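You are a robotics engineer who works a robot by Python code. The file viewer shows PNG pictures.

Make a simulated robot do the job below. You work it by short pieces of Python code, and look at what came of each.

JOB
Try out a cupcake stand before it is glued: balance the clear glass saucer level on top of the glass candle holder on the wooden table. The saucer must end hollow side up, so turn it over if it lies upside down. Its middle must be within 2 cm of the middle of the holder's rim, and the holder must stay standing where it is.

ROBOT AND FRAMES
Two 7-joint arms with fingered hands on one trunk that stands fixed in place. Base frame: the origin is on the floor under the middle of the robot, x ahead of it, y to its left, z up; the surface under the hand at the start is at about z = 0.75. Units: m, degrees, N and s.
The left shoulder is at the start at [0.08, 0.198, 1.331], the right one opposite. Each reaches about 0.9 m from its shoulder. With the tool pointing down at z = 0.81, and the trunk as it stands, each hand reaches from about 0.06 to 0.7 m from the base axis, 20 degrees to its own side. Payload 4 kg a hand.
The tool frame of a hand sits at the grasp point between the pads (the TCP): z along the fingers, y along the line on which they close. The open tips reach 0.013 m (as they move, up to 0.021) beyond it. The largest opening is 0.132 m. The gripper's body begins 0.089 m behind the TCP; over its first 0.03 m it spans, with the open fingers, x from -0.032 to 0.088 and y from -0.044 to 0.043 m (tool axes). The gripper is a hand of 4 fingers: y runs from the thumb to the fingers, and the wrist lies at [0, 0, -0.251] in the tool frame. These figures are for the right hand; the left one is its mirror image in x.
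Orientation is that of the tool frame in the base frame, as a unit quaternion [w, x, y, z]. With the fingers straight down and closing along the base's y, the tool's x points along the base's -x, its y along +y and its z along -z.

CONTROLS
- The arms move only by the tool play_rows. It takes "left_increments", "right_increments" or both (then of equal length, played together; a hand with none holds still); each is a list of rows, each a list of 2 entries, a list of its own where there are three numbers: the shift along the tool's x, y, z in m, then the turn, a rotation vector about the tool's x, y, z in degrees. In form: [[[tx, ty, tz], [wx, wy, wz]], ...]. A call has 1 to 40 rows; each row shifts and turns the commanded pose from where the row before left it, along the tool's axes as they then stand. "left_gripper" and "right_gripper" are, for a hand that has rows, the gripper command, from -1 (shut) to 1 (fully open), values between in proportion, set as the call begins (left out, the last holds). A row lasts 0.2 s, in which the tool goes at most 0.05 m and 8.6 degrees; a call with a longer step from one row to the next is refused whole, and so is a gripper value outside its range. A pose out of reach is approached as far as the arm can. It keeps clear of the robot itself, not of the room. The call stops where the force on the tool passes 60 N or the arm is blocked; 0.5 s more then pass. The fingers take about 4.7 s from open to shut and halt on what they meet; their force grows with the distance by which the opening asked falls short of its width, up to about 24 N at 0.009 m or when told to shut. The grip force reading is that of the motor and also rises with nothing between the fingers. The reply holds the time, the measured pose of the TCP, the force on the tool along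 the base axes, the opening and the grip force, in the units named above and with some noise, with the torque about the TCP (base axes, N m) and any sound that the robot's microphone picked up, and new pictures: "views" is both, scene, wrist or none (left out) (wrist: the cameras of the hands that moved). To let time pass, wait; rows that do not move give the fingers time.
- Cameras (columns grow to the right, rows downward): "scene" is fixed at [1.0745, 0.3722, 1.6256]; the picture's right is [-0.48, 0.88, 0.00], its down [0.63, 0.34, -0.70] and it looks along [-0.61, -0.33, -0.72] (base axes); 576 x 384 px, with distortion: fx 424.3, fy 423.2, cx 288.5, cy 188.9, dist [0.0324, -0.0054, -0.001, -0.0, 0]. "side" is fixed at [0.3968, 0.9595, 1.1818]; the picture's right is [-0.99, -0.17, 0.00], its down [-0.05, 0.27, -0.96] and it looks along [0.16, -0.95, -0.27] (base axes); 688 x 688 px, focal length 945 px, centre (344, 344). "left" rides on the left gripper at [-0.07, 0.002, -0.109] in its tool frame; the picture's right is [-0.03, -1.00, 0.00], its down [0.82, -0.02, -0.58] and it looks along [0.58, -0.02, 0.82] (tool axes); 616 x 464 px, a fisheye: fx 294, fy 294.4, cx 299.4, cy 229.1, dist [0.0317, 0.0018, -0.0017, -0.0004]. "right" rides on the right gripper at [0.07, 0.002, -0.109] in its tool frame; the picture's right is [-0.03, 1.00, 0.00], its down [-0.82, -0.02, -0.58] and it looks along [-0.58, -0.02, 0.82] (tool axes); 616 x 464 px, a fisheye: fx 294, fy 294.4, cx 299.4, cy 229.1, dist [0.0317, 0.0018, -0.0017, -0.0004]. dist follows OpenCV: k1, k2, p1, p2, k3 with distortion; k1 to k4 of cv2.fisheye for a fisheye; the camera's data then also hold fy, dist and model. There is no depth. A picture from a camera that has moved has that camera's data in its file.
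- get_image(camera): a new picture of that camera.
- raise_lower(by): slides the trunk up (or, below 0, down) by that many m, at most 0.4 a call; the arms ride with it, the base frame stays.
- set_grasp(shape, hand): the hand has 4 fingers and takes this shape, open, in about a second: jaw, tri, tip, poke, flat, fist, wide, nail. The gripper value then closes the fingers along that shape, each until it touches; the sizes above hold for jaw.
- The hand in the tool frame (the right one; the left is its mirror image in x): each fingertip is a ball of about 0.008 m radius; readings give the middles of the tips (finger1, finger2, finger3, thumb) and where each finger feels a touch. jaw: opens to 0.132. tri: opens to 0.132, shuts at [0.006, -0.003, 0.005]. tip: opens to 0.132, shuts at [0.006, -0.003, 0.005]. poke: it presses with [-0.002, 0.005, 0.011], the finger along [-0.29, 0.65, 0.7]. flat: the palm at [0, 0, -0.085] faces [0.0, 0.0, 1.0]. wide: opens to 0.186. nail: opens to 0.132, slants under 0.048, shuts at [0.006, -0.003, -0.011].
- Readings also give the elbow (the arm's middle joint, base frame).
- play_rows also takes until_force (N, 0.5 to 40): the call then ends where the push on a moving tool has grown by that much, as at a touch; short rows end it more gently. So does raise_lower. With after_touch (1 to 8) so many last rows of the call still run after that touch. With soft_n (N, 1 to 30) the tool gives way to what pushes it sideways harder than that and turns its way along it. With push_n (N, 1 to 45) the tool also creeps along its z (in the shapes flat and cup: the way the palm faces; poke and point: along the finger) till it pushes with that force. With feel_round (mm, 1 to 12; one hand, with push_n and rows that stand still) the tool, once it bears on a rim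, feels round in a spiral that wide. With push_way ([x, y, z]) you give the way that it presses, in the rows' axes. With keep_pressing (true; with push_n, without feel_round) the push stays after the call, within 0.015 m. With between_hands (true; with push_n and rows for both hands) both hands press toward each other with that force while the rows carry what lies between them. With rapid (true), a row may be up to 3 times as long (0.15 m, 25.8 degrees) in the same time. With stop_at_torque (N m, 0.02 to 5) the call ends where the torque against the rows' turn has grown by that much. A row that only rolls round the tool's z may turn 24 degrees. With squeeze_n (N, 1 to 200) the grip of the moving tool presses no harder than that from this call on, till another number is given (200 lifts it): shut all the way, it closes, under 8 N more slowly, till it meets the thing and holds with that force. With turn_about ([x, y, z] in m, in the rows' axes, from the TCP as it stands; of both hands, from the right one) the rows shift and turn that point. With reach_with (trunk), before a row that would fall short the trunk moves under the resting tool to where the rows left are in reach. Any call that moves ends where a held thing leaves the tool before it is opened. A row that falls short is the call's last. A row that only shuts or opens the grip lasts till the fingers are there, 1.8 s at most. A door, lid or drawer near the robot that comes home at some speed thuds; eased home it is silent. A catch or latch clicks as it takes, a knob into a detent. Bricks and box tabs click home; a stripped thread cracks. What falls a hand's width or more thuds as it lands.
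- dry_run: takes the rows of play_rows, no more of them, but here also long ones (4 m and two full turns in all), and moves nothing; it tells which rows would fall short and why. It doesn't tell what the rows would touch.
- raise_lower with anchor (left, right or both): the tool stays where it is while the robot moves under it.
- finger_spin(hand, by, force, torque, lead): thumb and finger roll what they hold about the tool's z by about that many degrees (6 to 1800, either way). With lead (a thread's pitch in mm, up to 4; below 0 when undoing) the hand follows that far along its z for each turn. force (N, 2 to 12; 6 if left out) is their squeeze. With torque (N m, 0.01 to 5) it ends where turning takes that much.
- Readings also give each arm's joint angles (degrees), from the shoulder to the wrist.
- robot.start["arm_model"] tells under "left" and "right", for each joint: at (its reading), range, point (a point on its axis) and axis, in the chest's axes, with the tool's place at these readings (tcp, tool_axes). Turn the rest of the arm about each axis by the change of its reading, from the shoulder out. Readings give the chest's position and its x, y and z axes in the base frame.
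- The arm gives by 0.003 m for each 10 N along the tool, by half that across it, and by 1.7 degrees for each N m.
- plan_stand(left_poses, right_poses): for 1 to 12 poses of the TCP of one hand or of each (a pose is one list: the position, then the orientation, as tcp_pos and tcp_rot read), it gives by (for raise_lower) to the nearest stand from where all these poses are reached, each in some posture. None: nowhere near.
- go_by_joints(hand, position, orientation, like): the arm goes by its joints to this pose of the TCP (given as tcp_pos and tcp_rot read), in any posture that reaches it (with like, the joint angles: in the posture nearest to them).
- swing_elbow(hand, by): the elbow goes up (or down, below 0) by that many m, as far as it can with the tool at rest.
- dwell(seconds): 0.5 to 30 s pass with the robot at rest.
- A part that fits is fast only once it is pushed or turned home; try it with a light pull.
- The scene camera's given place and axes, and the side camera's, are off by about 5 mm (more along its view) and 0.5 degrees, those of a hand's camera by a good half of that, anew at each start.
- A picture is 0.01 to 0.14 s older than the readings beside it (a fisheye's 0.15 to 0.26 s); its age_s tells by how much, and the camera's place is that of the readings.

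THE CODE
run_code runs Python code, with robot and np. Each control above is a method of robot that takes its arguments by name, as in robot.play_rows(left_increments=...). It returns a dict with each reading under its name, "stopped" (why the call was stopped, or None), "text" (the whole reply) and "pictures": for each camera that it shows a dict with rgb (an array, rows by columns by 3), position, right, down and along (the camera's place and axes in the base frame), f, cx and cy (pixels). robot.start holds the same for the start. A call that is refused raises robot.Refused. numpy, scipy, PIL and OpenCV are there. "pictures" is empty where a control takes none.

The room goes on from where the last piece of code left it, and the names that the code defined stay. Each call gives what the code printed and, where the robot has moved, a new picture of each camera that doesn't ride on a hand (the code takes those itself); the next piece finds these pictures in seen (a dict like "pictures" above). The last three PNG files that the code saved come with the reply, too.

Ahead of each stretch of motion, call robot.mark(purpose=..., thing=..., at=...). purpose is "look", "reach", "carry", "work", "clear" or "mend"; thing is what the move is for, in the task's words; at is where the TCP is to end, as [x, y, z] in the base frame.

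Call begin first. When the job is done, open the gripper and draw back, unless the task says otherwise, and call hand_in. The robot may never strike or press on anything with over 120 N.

Request:
begin()

```text
The code runs in /workdir/runs/start0.
t: 0.0
left_tcp_pos: [0.6193, 0.498, 1.0845]
left_tcp_rot: [-0.001, -0.001, 1.0, -0.001]
left_force: [-0.5, 0.9, 0.0]
left_ft_torque: [-0.02, 0.0, -0.02]
left_grip_width: 0.1314
left_gripper_force: 0.1
left_shape: jaw
left_fingertips: [[-0.0183, 0.0739, 0.0043], [0.0183, 0.0739, 0.0051], [0.0178, -0.0731, 0.0055], [-0.0174, -0.0741, 0.0061]]
left_joint angles: [29.3, 74.5, -14.2, 56.3, 111.0, 158.3, 171.7]
left_elbow: [0.3649, 0.3561, 1.2347]
right_tcp_pos: [0.4503, -0.3629, 0.9142]
right_tcp_rot: [0.0, 0.0, 1.0, 0.0]
right_force: [0.9, -0.3, 0.2]
right_ft_torque: [0.0, -0.01, -0.02]
right_grip_width: 0.1319
right_gripper_force: 0.0
right_shape: jaw
right_fingertips: [[0.0178, 0.0737, 0.0047], [-0.0185, 0.0735, 0.0044], [-0.018, -0.0743, 0.0053], [0.0178, -0.0739, 0.005]]
right_joint angles: [24.4, -5.4, 43.7, 79.8, 105.7, 164.0, -8.7]
right_elbow: [0.1866, -0.245, 1.0549]
trunk travel left (down, up): [-0.74, 0.1]
chest position: [0.0032, 0.0001, 1.3312]
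chest axes: [[1.0, 0.0, -0.0029], [0.0, 1.0, -0.0006], [0.0029, 0.0006, 1.0]]
at 0 s; pictures: scene, side
```

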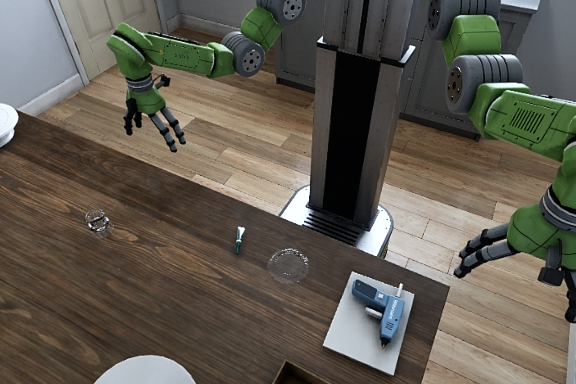

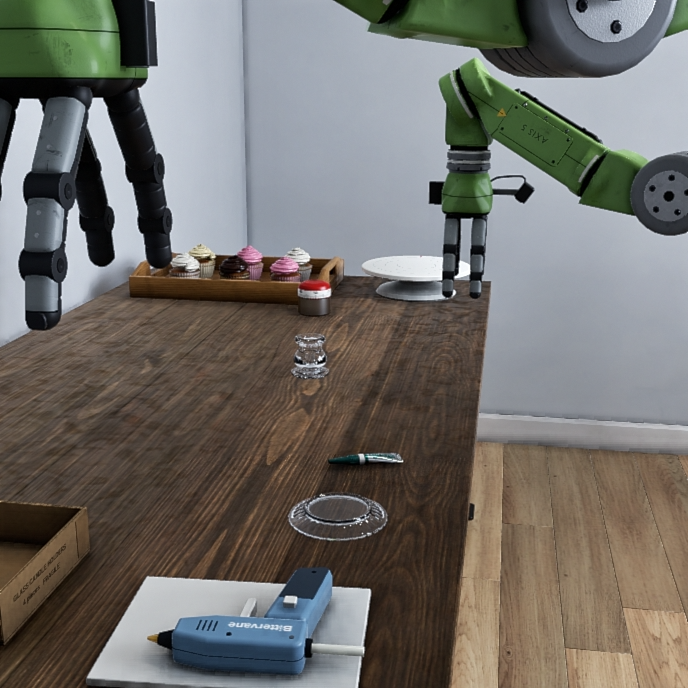

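```python
from PIL import Image
import cv2
print(robot.start.keys())
P=robot.start['pictures']
for k,v in P.items():
    print(k,{a:b for a,b in v.items() if a!='rgb'})
def crop(img,box,s,name):
    Image.fromarray(img).crop(box).resize(((box[2]-box[0])*s,(box[3]-box[1])*s),Image.BICUBIC).save(name)
crop(P['side']['rgb'],(278,475,398,555),9,'a.png')
crop(P['side']['rgb'],(270,320,350,390),12,'b.png')
crop(P['scene']['rgb'],(250,235,330,295),12,'c.png')
print(robot.start['arm_model'])
```

```text
dict_keys(['stopped', 'text', 't', 'left_tcp_pos', 'left_tcp_rot', 'left_force', 'left_ft_torque', 'left_grip_width', 'left_gripper_force', 'left_shape', 'left_fingertips', 'left_joint angles', 'left_elbow', 'right_tcp_pos', 'right_tcp_rot', 'right_force', 'right_ft_torque', 'right_grip_width', 'right_gripper_force', 'right_shape', 'right_fingertips', 'right_joint angles', 'right_elbow', 'trunk travel left (down, up)', 'chest position', 'chest axes', 'pictures', 'arm_model'])
scene {'position': array([1.0745, 0.3722, 1.6256]), 'right': array([-0.4795,  0.8775,  0.    ]), 'down': array([ 0.6284,  0.3434, -0.698 ]), 'along': array([-0.6125, -0.3347, -0.7161]), 'f': 424.3, 'cx': 288.5, 'cy': 188.9, 'fy': 423.2, 'dist': array([ 0.0324, -0.0054, -0.001 , -0.    ,  0.    ]), 'model': 'radial', 'age_s': 0.027}
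right {'position': array([ 0.3807, -0.3617,  1.0216]), 'right': array([ 0.0265,  0.9997, -0.0011]), 'down': array([ 0.8165, -0.021 ,  0.577 ]), 'along': array([ 0.5768, -0.0162, -0.8167]), 'f': 294.0, 'cx': 299.4, 'cy': 229.1, 'fy': 294.4, 'dist': array([ 0.0317,  0.0018, -0.0017, -0.0004]), 'model': 'fisheye', 'age_s': 0.186}
left {'position': array([0.6887, 0.4998, 1.1944]), 'right': array([ 2.540e-02, -9.997e-01,  5.000e-04]), 'down': array([-0.8153, -0.0204,  0.5787]), 'along': array([-0.5785, -0.0151, -0.8155]), 'f': 294.0, 'cx': 299.4, 'cy': 229.1, 'fy': 294.4, 'dist': array([ 0.0317,  0.0018, -0.0017, -0.0004]), 'model': 'fisheye', 'age_s': 0.191}
side {'position': array([0.3968, 0.9595, 1.1818]), 'right': array([-0.9853, -0.1707,  0.    ]), 'down': array([-0.0465,  0.2682, -0.9622]), 'along': array([ 0.1642, -0.9481, -0.2722]), 'f': 945.1, 'cx': 344.0, 'cy': 344.0, 'age_s': 0.036}
{'left': {'at': [29.28, 74.5, -14.16, 56.29, 111.03, 158.3, 171.71], 'range': [[-107.0, 107.0], [-66.0, 124.0], [-26.0, 95.0], [2.0, 147.0], [-164.0, 164.0], [-164.0, 164.0], [-172.0, 172.0]], 'point': [[0.0759, 0.1967, 0.1005], [0.0762, 0.1967, 0.0005], [0.2175, 0.2759, -0.044], [0.3605, 0.356, -0.0953], [0.4507, 0.4066, -0.0835], [0.6122, 0.4973, 0.01], [0.6125, 0.4973, -0.06]], 'axis': [[-0.0029, -0.0006, 1.0], [0.4891, -0.8722, 0.0009], [0.4891, -0.8722, 0.0009], [0.4891, -0.8722, 0.0009], [-0.7785, -0.4369, -0.4506], [-0.8593, -0.1251, 0.4959], [-0.0049, -0.0006, 1.0]], 'slides': [False, False, False, False, False, False, False], 'tcp': [0.6134, 0.4974, -0.2413], 'tool_axes': [[-1.0, 0.0, -0.0049], [0.0, 1.0, 0.0006], [0.0049, 0.0006, -1.0]]}, 'right': {'at': [24.43, -5.41, 43.74, 79.85, 105.73, 164.02, -8.72], 'range': [[-107.0, 107.0], [-66.0, 124.0], [-26.0, 95.0], [2.0, 147.0],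 [-164.0, 164.0], [-164.0, 164.0], [-172.0, 172.0]], 'point': [[0.0759, -0.1984, 0.1003], [0.0762, -0.1983, 0.0002], [0.0623, -0.1917, -0.167], [0.1831, -0.2464, -0.2761], [0.2769, -0.289, -0.2615], [0.4432, -0.3647, -0.1631], [0.4435, -0.3647, -0.2331]], 'axis': [[0.0029, 0.0006, -1.0], [-0.4136, -0.9105, -0.0017], [-0.4136, -0.9105, -0.0017], [-0.4136, -0.9105, -0.0017], [0.8012, -0.3649, 0.4743], [0.8583, -0.1311, -0.4961], [0.0048, 0.0006, -1.0]], 'slides': [False, False, False, False, False, False, False], 'tcp': [0.4444, -0.3646, -0.4144], 'tool_axes': [[-1.0, 0.0001, -0.0048], [0.0001, 1.0, 0.0006], [0.0048, 0.0006, -1.0]]}}
at 0 s; pictures: a.png, b.png, c.png
```

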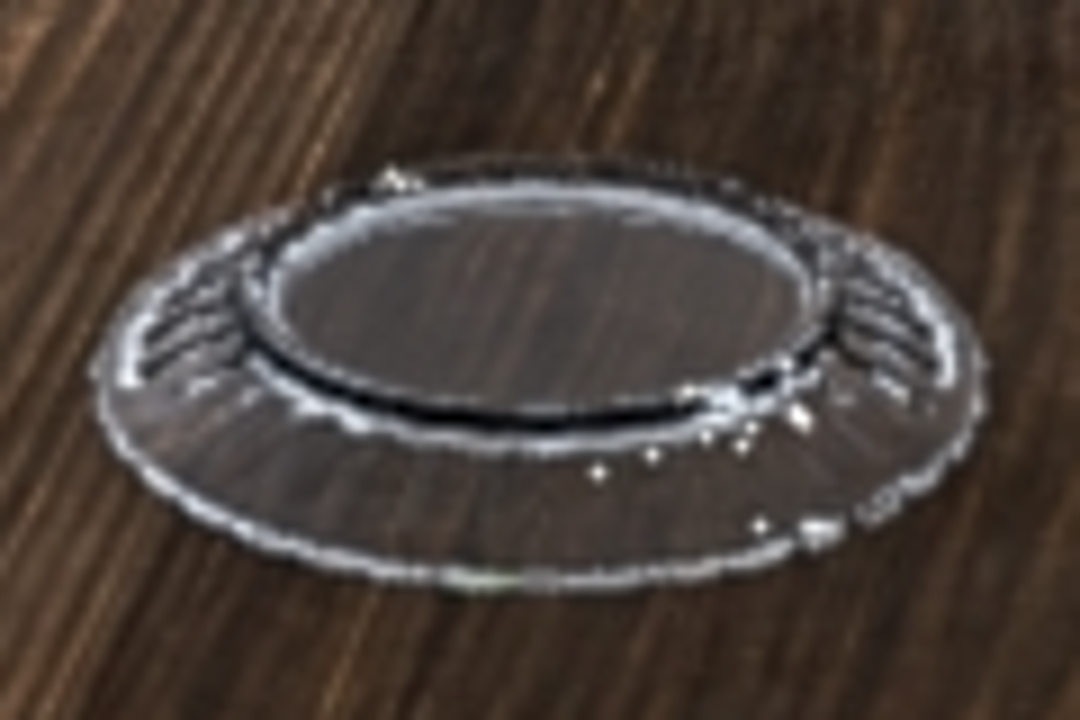

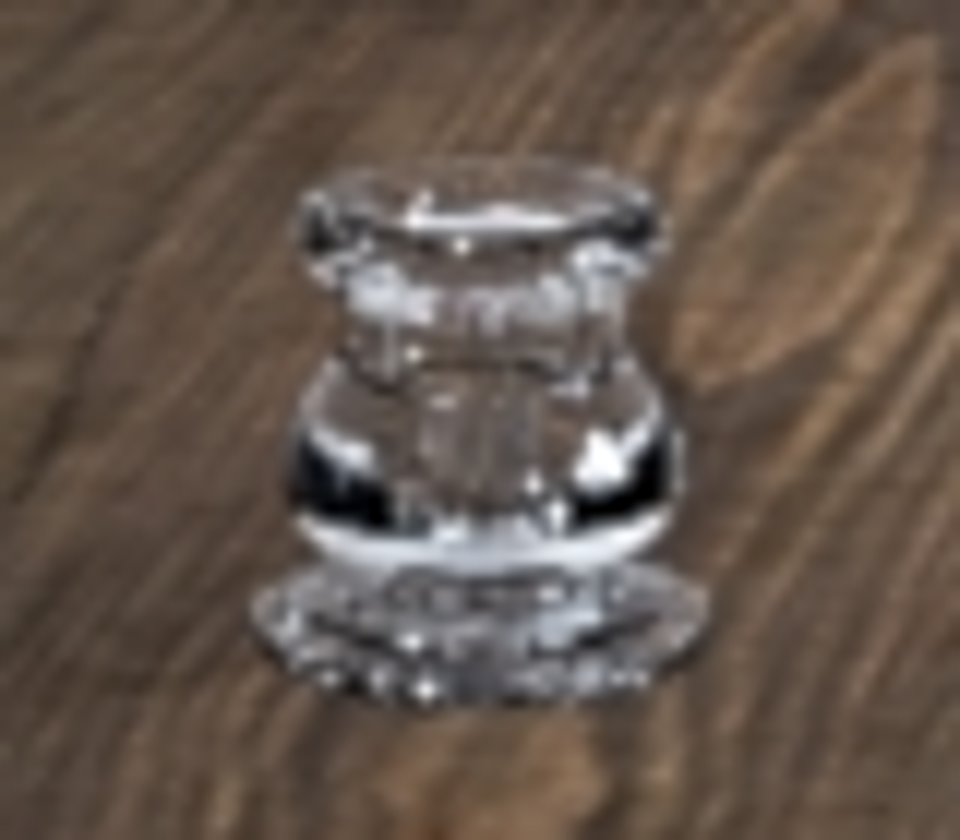

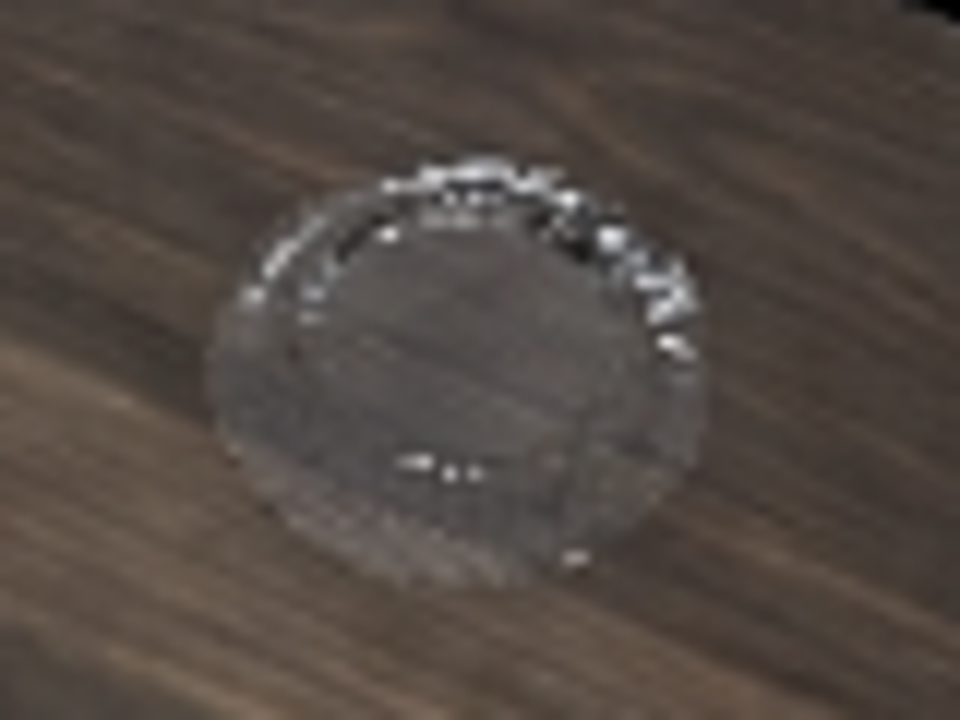

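```python
from scipy.spatial.transform import Rotation as R
from scipy.optimize import least_squares
np.set_printoptions(precision=4,suppress=True,linewidth=160)
def K(c): return np.array([[c['f'],0,c['cx']],[0,c.get('fy',c['f']),c['cy']],[0,0,1.]])
def ray(c,u,v):
    p=np.array([[[u,v]]],float)
    m=c.get('model')
    if m=='fisheye': q=cv2.fisheye.undistortPoints(p,K(c),np.array(c['dist'],float))[0,0]
    elif m=='radial': q=cv2.undistortPoints(p,K(c),np.array(c['dist'],float))[0,0]
    else: q=[(u-c['cx'])/c['f'],(v-c['cy'])/c['f']]
    d=q[0]*c['right']+q[1]*c['down']+c['along']
    return d/np.linalg.norm(d)
def proj(c,X):
    X=np.atleast_2d(X)-c['position']
    Y=np.stack([X@c['right'],X@c['down'],X@c['along']],1)
    m=c.get('model')
    if m=='fisheye':
        r=np.hypot(Y[:,0],Y[:,1]); th=np.arctan2(r,Y[:,2]); k=c['dist']
        td=th*(1+k[0]*th**2+k[1]*th**4+k[2]*th**6+k[3]*th**8)
        return np.stack([c['f']*td*Y[:,0]/r+c['cx'],c['fy']*td*Y[:,1]/r+c['cy']],1)
    return cv2.projectPoints(Y,np.zeros(3),np.zeros(3),K(c),np.array(c.get('dist',np.zeros(5)),float))[0][:,0]
def onz(c,u,v,z):
    d=ray(c,u,v); return c['position']+d*(z-c['position'][2])/d[2]
def tri(obs):
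    A=np.zeros((3,3));b=np.zeros(3)
    for c,u,v in obs:
        d=ray(c,u,v);M=np.eye(3)-np.outer(d,d);A+=M;b+=M@c['position']
    X=np.linalg.solve(A,b)
    return X,[proj(c,X)[0]-[u,v] for c,u,v in obs]
print(tri([(P['side'],278+540/9-.5,475+395/9-.5),(P['scene'],250+458/12-.5,235+380/12-.5)]))
for z in (0.75,):
    print(onz(P['side'],278+95/9-.5,475+385/9-.5,z),onz(P['side'],278+988/9-.5,475+385/9-.5,z),onz(P['side'],278+540/9-.5,475+590/9-.5,z))
    print(onz(P['scene'],250+205/12-.5,235+380/12-.5,z),onz(P['scene'],250+712/12-.5,235+380/12-.5,z))
    print(onz(P['side'],270+482/12-.5,320+630/12-.5,z))
def avg(cam,n=8):
    L=[robot.get_image(camera=cam)['pictures'][cam] for i in range(n)]
    c=dict(L[-1]); c['rgb']=np.mean([l['rgb'].astype(float) for l in L],0).round().astype(np.uint8)
    for k in ('position','right','down','along'): c[k]=np.mean([l[k] for l in L],0)
    return c
A0={k:avg(k) for k in ('scene','side','left','right')}
crop(A0['left']['rgb'],(0,0,616,464),2,'a.png')
crop(A0['right']['rgb'],(0,0,616,464),2,'b.png')
crop(A0['scene']['rgb'],(0,0,576,384),2,'c.png')
```

```text
(array([0.555 , 0.086 , 0.7439]), [array([-0.0425,  0.0721]), array([-0.0018, -0.0488])])
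[0.6028 0.104  0.75  ] [0.5032 0.0867 0.75  ] [0.5445 0.1438 0.75  ]
[0.5834 0.0428 0.75  ] [0.5339 0.1334 0.75  ]
[ 0.682  -0.3816  0.75  ]
at 0 s; pictures: a.png, b.png, c.png
```

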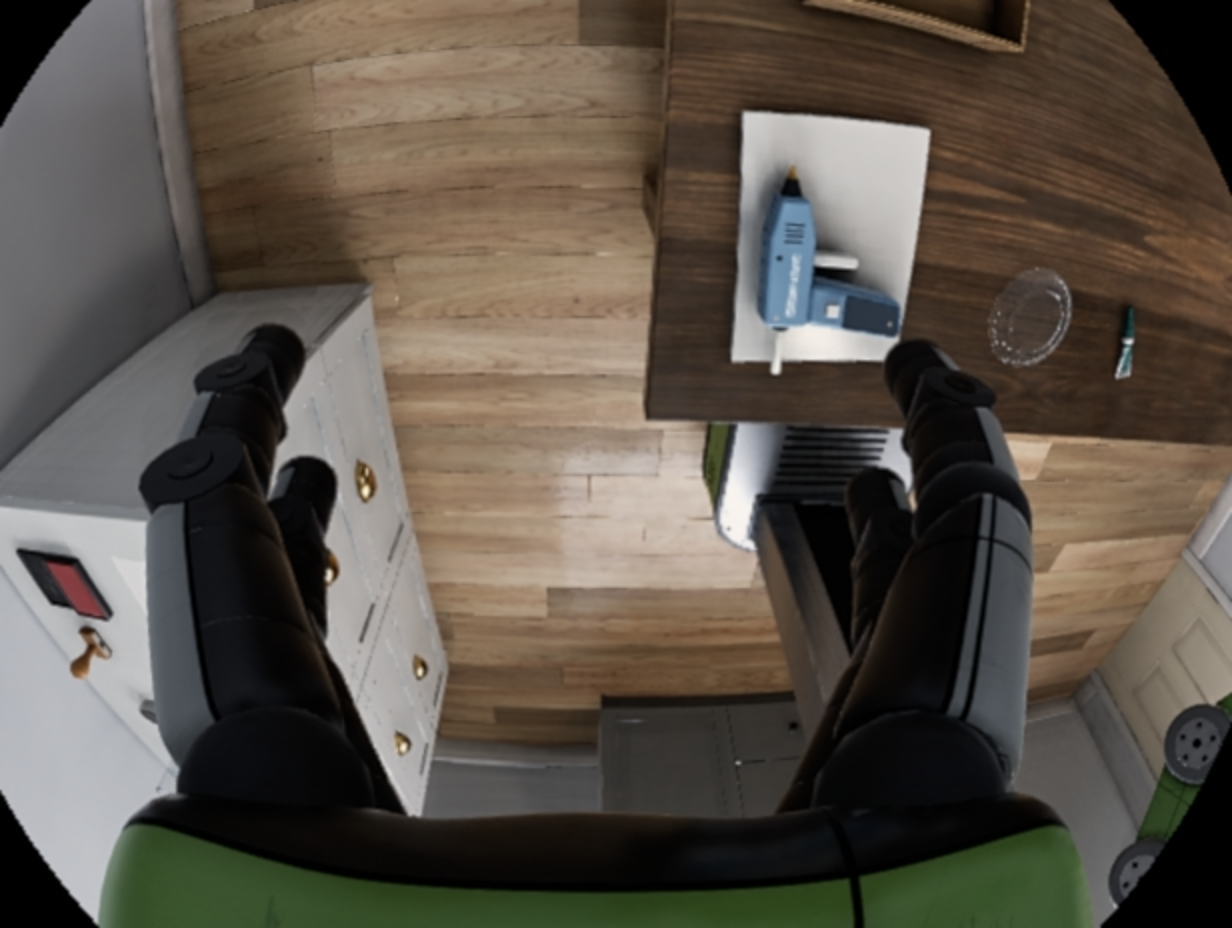

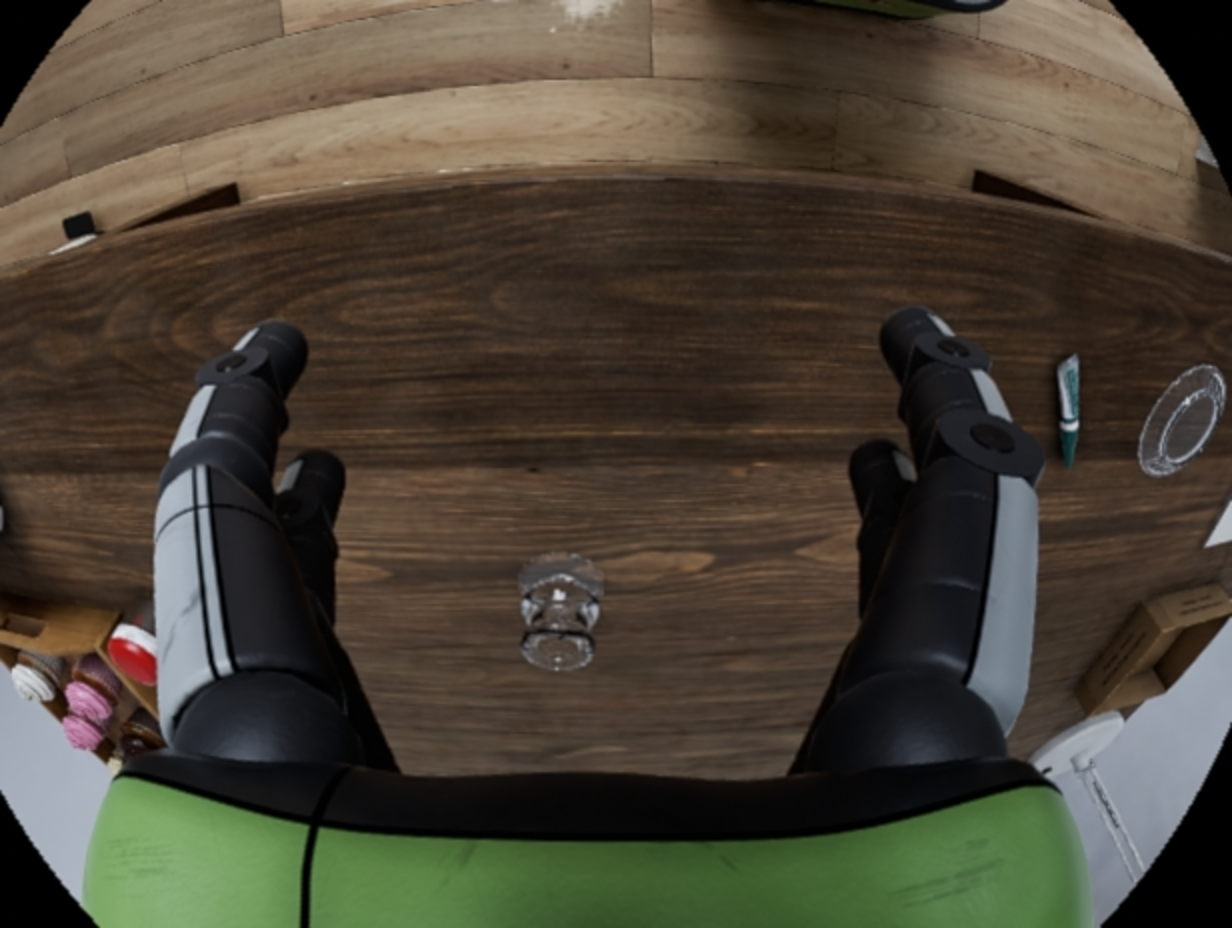

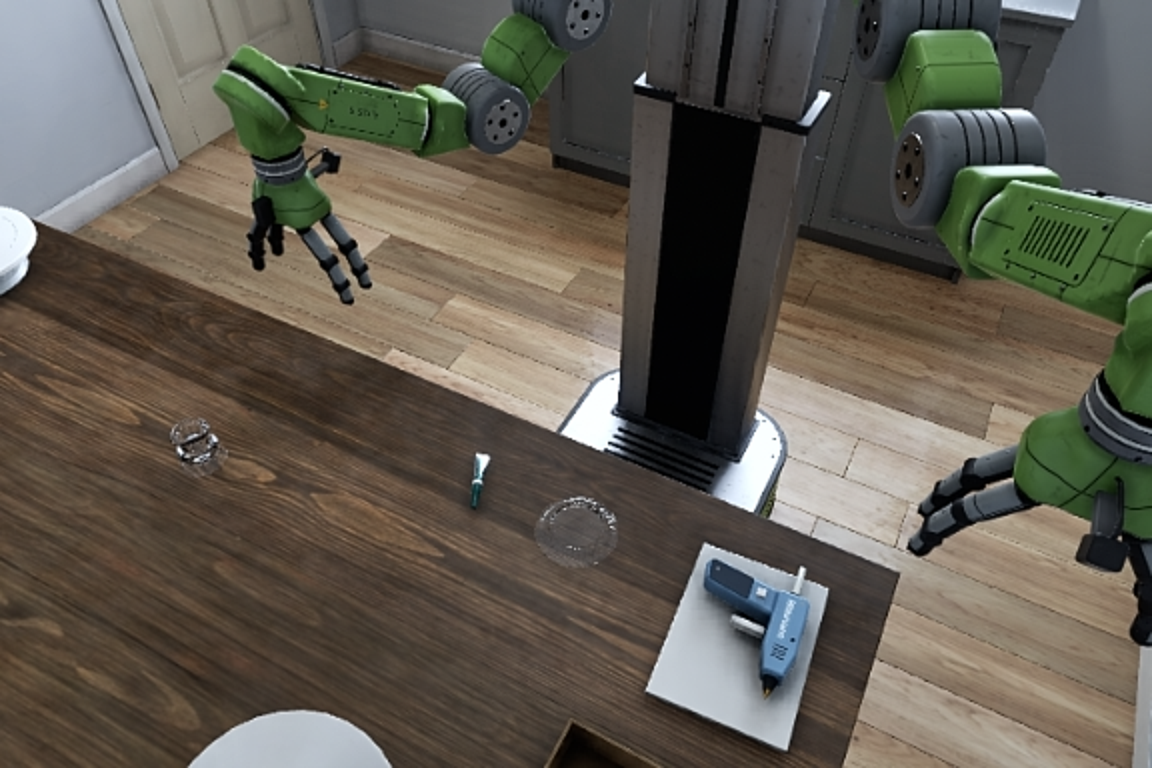

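```python
from PIL import ImageDraw
def gcrop(img,box,s,gam=0.7,step=10):
    a=(255*(img/255.)**gam).astype(np.uint8)
    im=Image.fromarray(a).crop(box).resize(((box[2]-box[0])*s,(box[3]-box[1])*s),Image.BICUBIC)
    d=ImageDraw.Draw(im)
    for u in range((box[0]//step+1)*step,box[2],step):
        x=(u+.5-box[0])*s; d.line([x,0,x,8],fill='yellow'); d.text((x+2,8),str(u),fill='yellow')
    for v in range((box[1]//step+1)*step,box[3],step):
        y=(v+.5-box[1])*s; d.line([0,y,8,y],fill='yellow'); d.text((10,y-5),str(v),fill='yellow')
    return im
def tile(ims,name,cols=2):
    w=max(i.width for i in ims);h=max(i.height for i in ims);rows=(len(ims)+cols-1)//cols
    o=Image.new('RGB',(w*cols,h*rows))
    for k,i in enumerate(ims): o.paste(i,((k%cols)*w,(k//cols)*h))
    o.save(name)
tile([gcrop(A0['right']['rgb'],(245,270,315,340),8),gcrop(A0['scene']['rgb'],(65,190,135,260),8),gcrop(A0['side']['rgb'],(275,320,345,390),8)],'a.png',3)
tile([gcrop(A0['right']['rgb'],(516,160,616,260),7),gcrop(A0['left']['rgb'],(480,110,580,210),7),gcrop(A0['scene']['rgb'],(220,205,320,305),7),gcrop(A0['side']['rgb'],(275,420,415,560),5)],'b.png',2)
tile([gcrop(A0['left']['rgb'],(310,40,490,220),4),gcrop(A0['scene']['rgb'],(290,204,470,384),4),gcrop(A0['side']['rgb'],(70,400,430,688),2)],'c.png',2)
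```

```text
at 0 s; pictures: a.png, b.png, c.png
```

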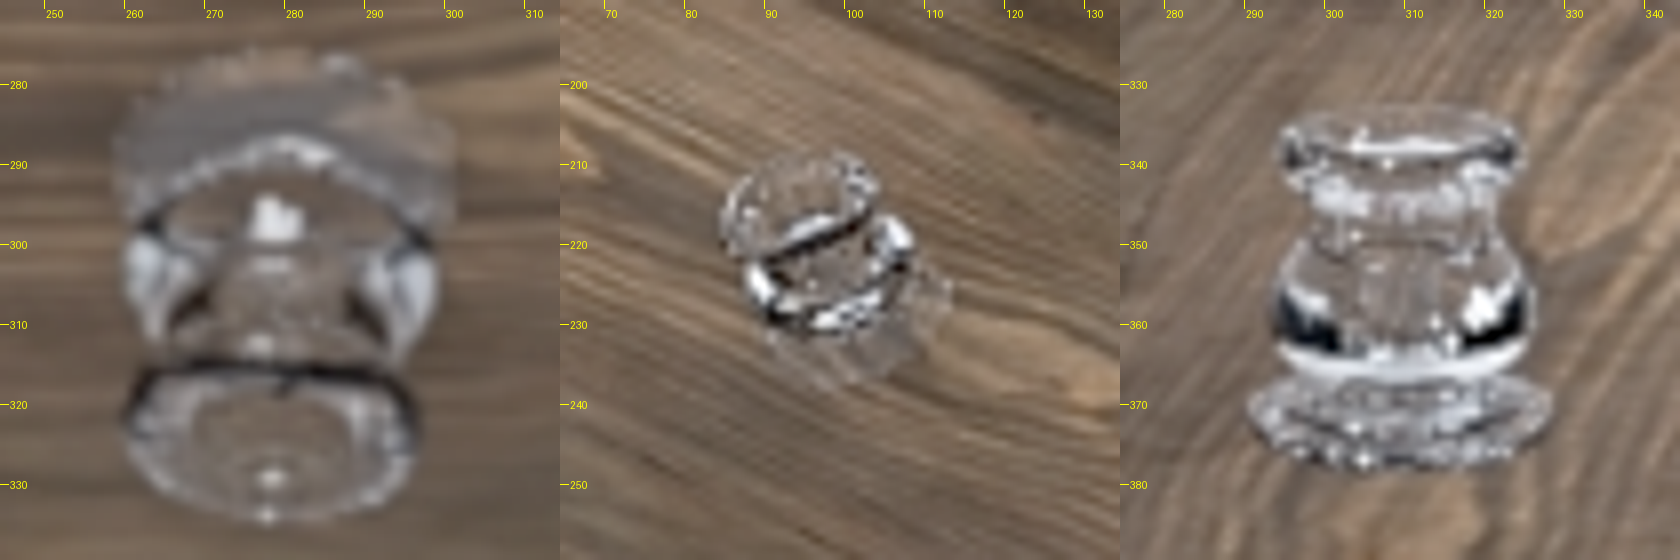

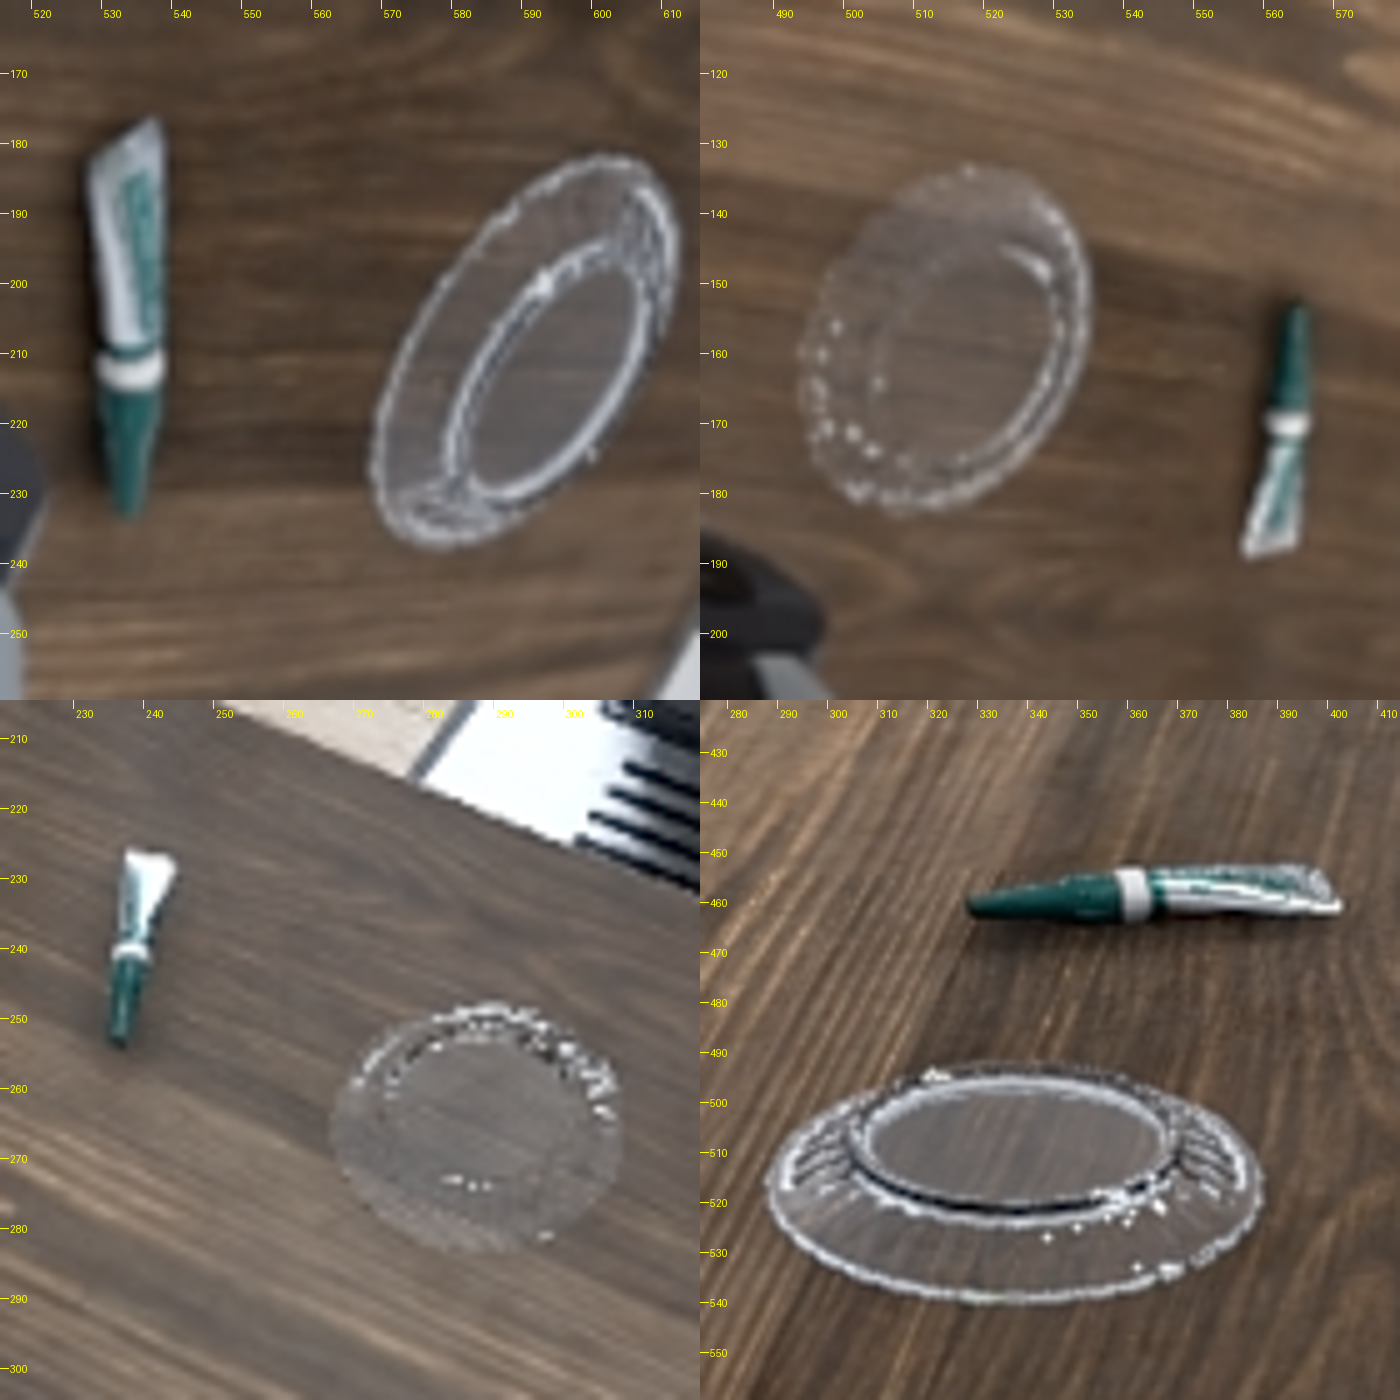

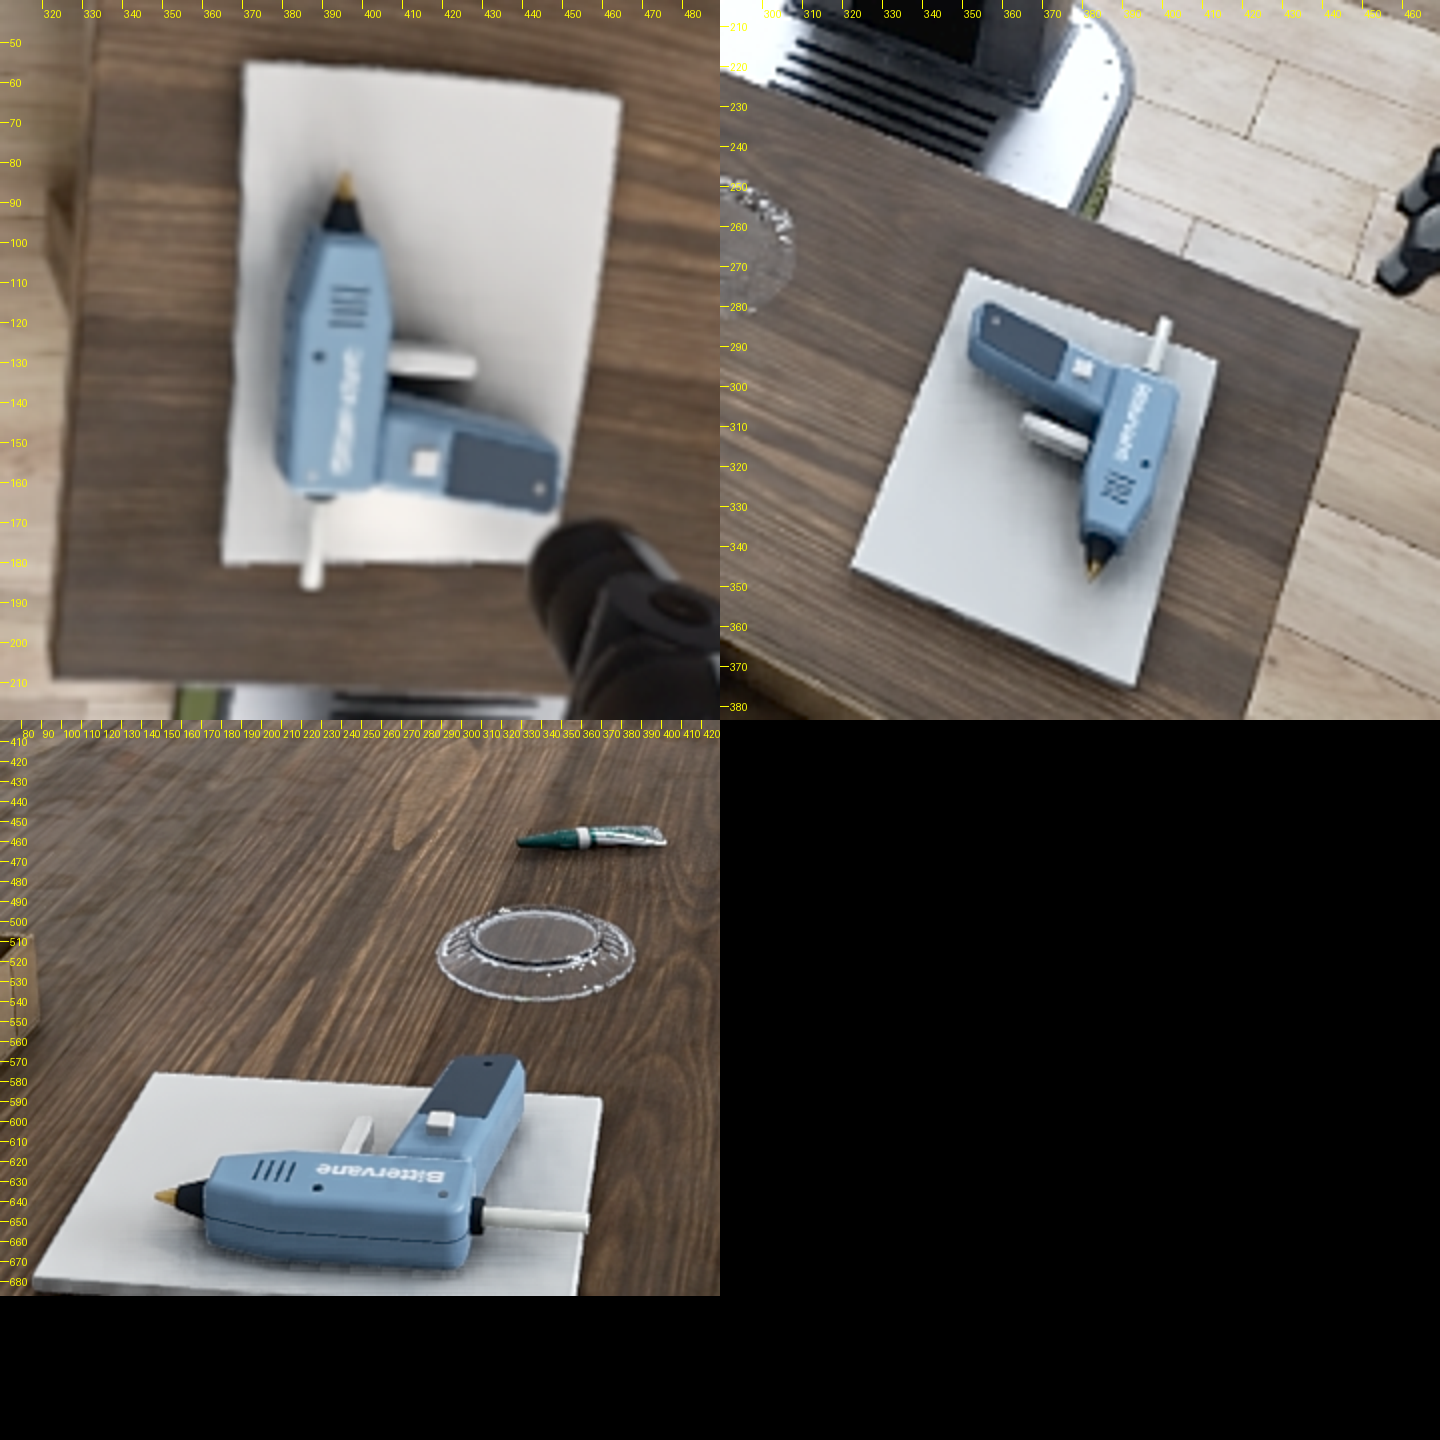

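```python
S0=robot.start
def Rq(q): return R.from_quat([q[1],q[2],q[3],q[0]])
def qR(r):
    q=r.as_quat(); return [float(q[3]),float(q[0]),float(q[1]),float(q[2])]
def tips(s,h): return Rq(s[h+'_tcp_rot']).apply(np.array(s[h+'_fingertips']))+s[h+'_tcp_pos']
def over(c,box,s,pts=None,rad=None,curves=(),gam=0.7,step=10):
    im=gcrop(c['rgb'],box,s,gam,step); d=ImageDraw.Draw(im)
    f=lambda p:((p[0]+.5-box[0])*s,(p[1]+.5-box[1])*s)
    if pts is not None:
        for X in pts:
            x,y=f(proj(c,X)[0]); d.ellipse([x-2,y-2,x+2,y+2],fill='red')
            if rad:
                v=X-c['position'];v/=np.linalg.norm(v);a=np.cross(v,c['right']);a/=np.linalg.norm(a);b=np.cross(v,a)
                t=np.linspace(0,2*np.pi,40)[:,None]
                d.line([f(p) for p in proj(c,X+rad*(np.cos(t)*a+np.sin(t)*b))],fill='red')
    for cu in curves:
        d.line([f(p) for p in proj(c,cu)],fill='lime')
    return im
tl,tr=tips(S0,'left'),tips(S0,'right')
tile([over(A0['side'],(430,255,500,315),9,tr,.008),over(A0['side'],(0,170,210,350),3,tl,.008),over(A0['scene'],(115,105,195,165),8,tr,.008),over(A0['scene'],(440,230,510,290),9,tl,.008)],'a.png')
tile([over(A0['left'],(90,140,520,290),3,tl,.008,step=20),over(A0['right'],(90,140,520,290),3,tr,.008,step=20)],'b.png',1)
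```

```text
at 0 s; pictures: a.png, b.png
```

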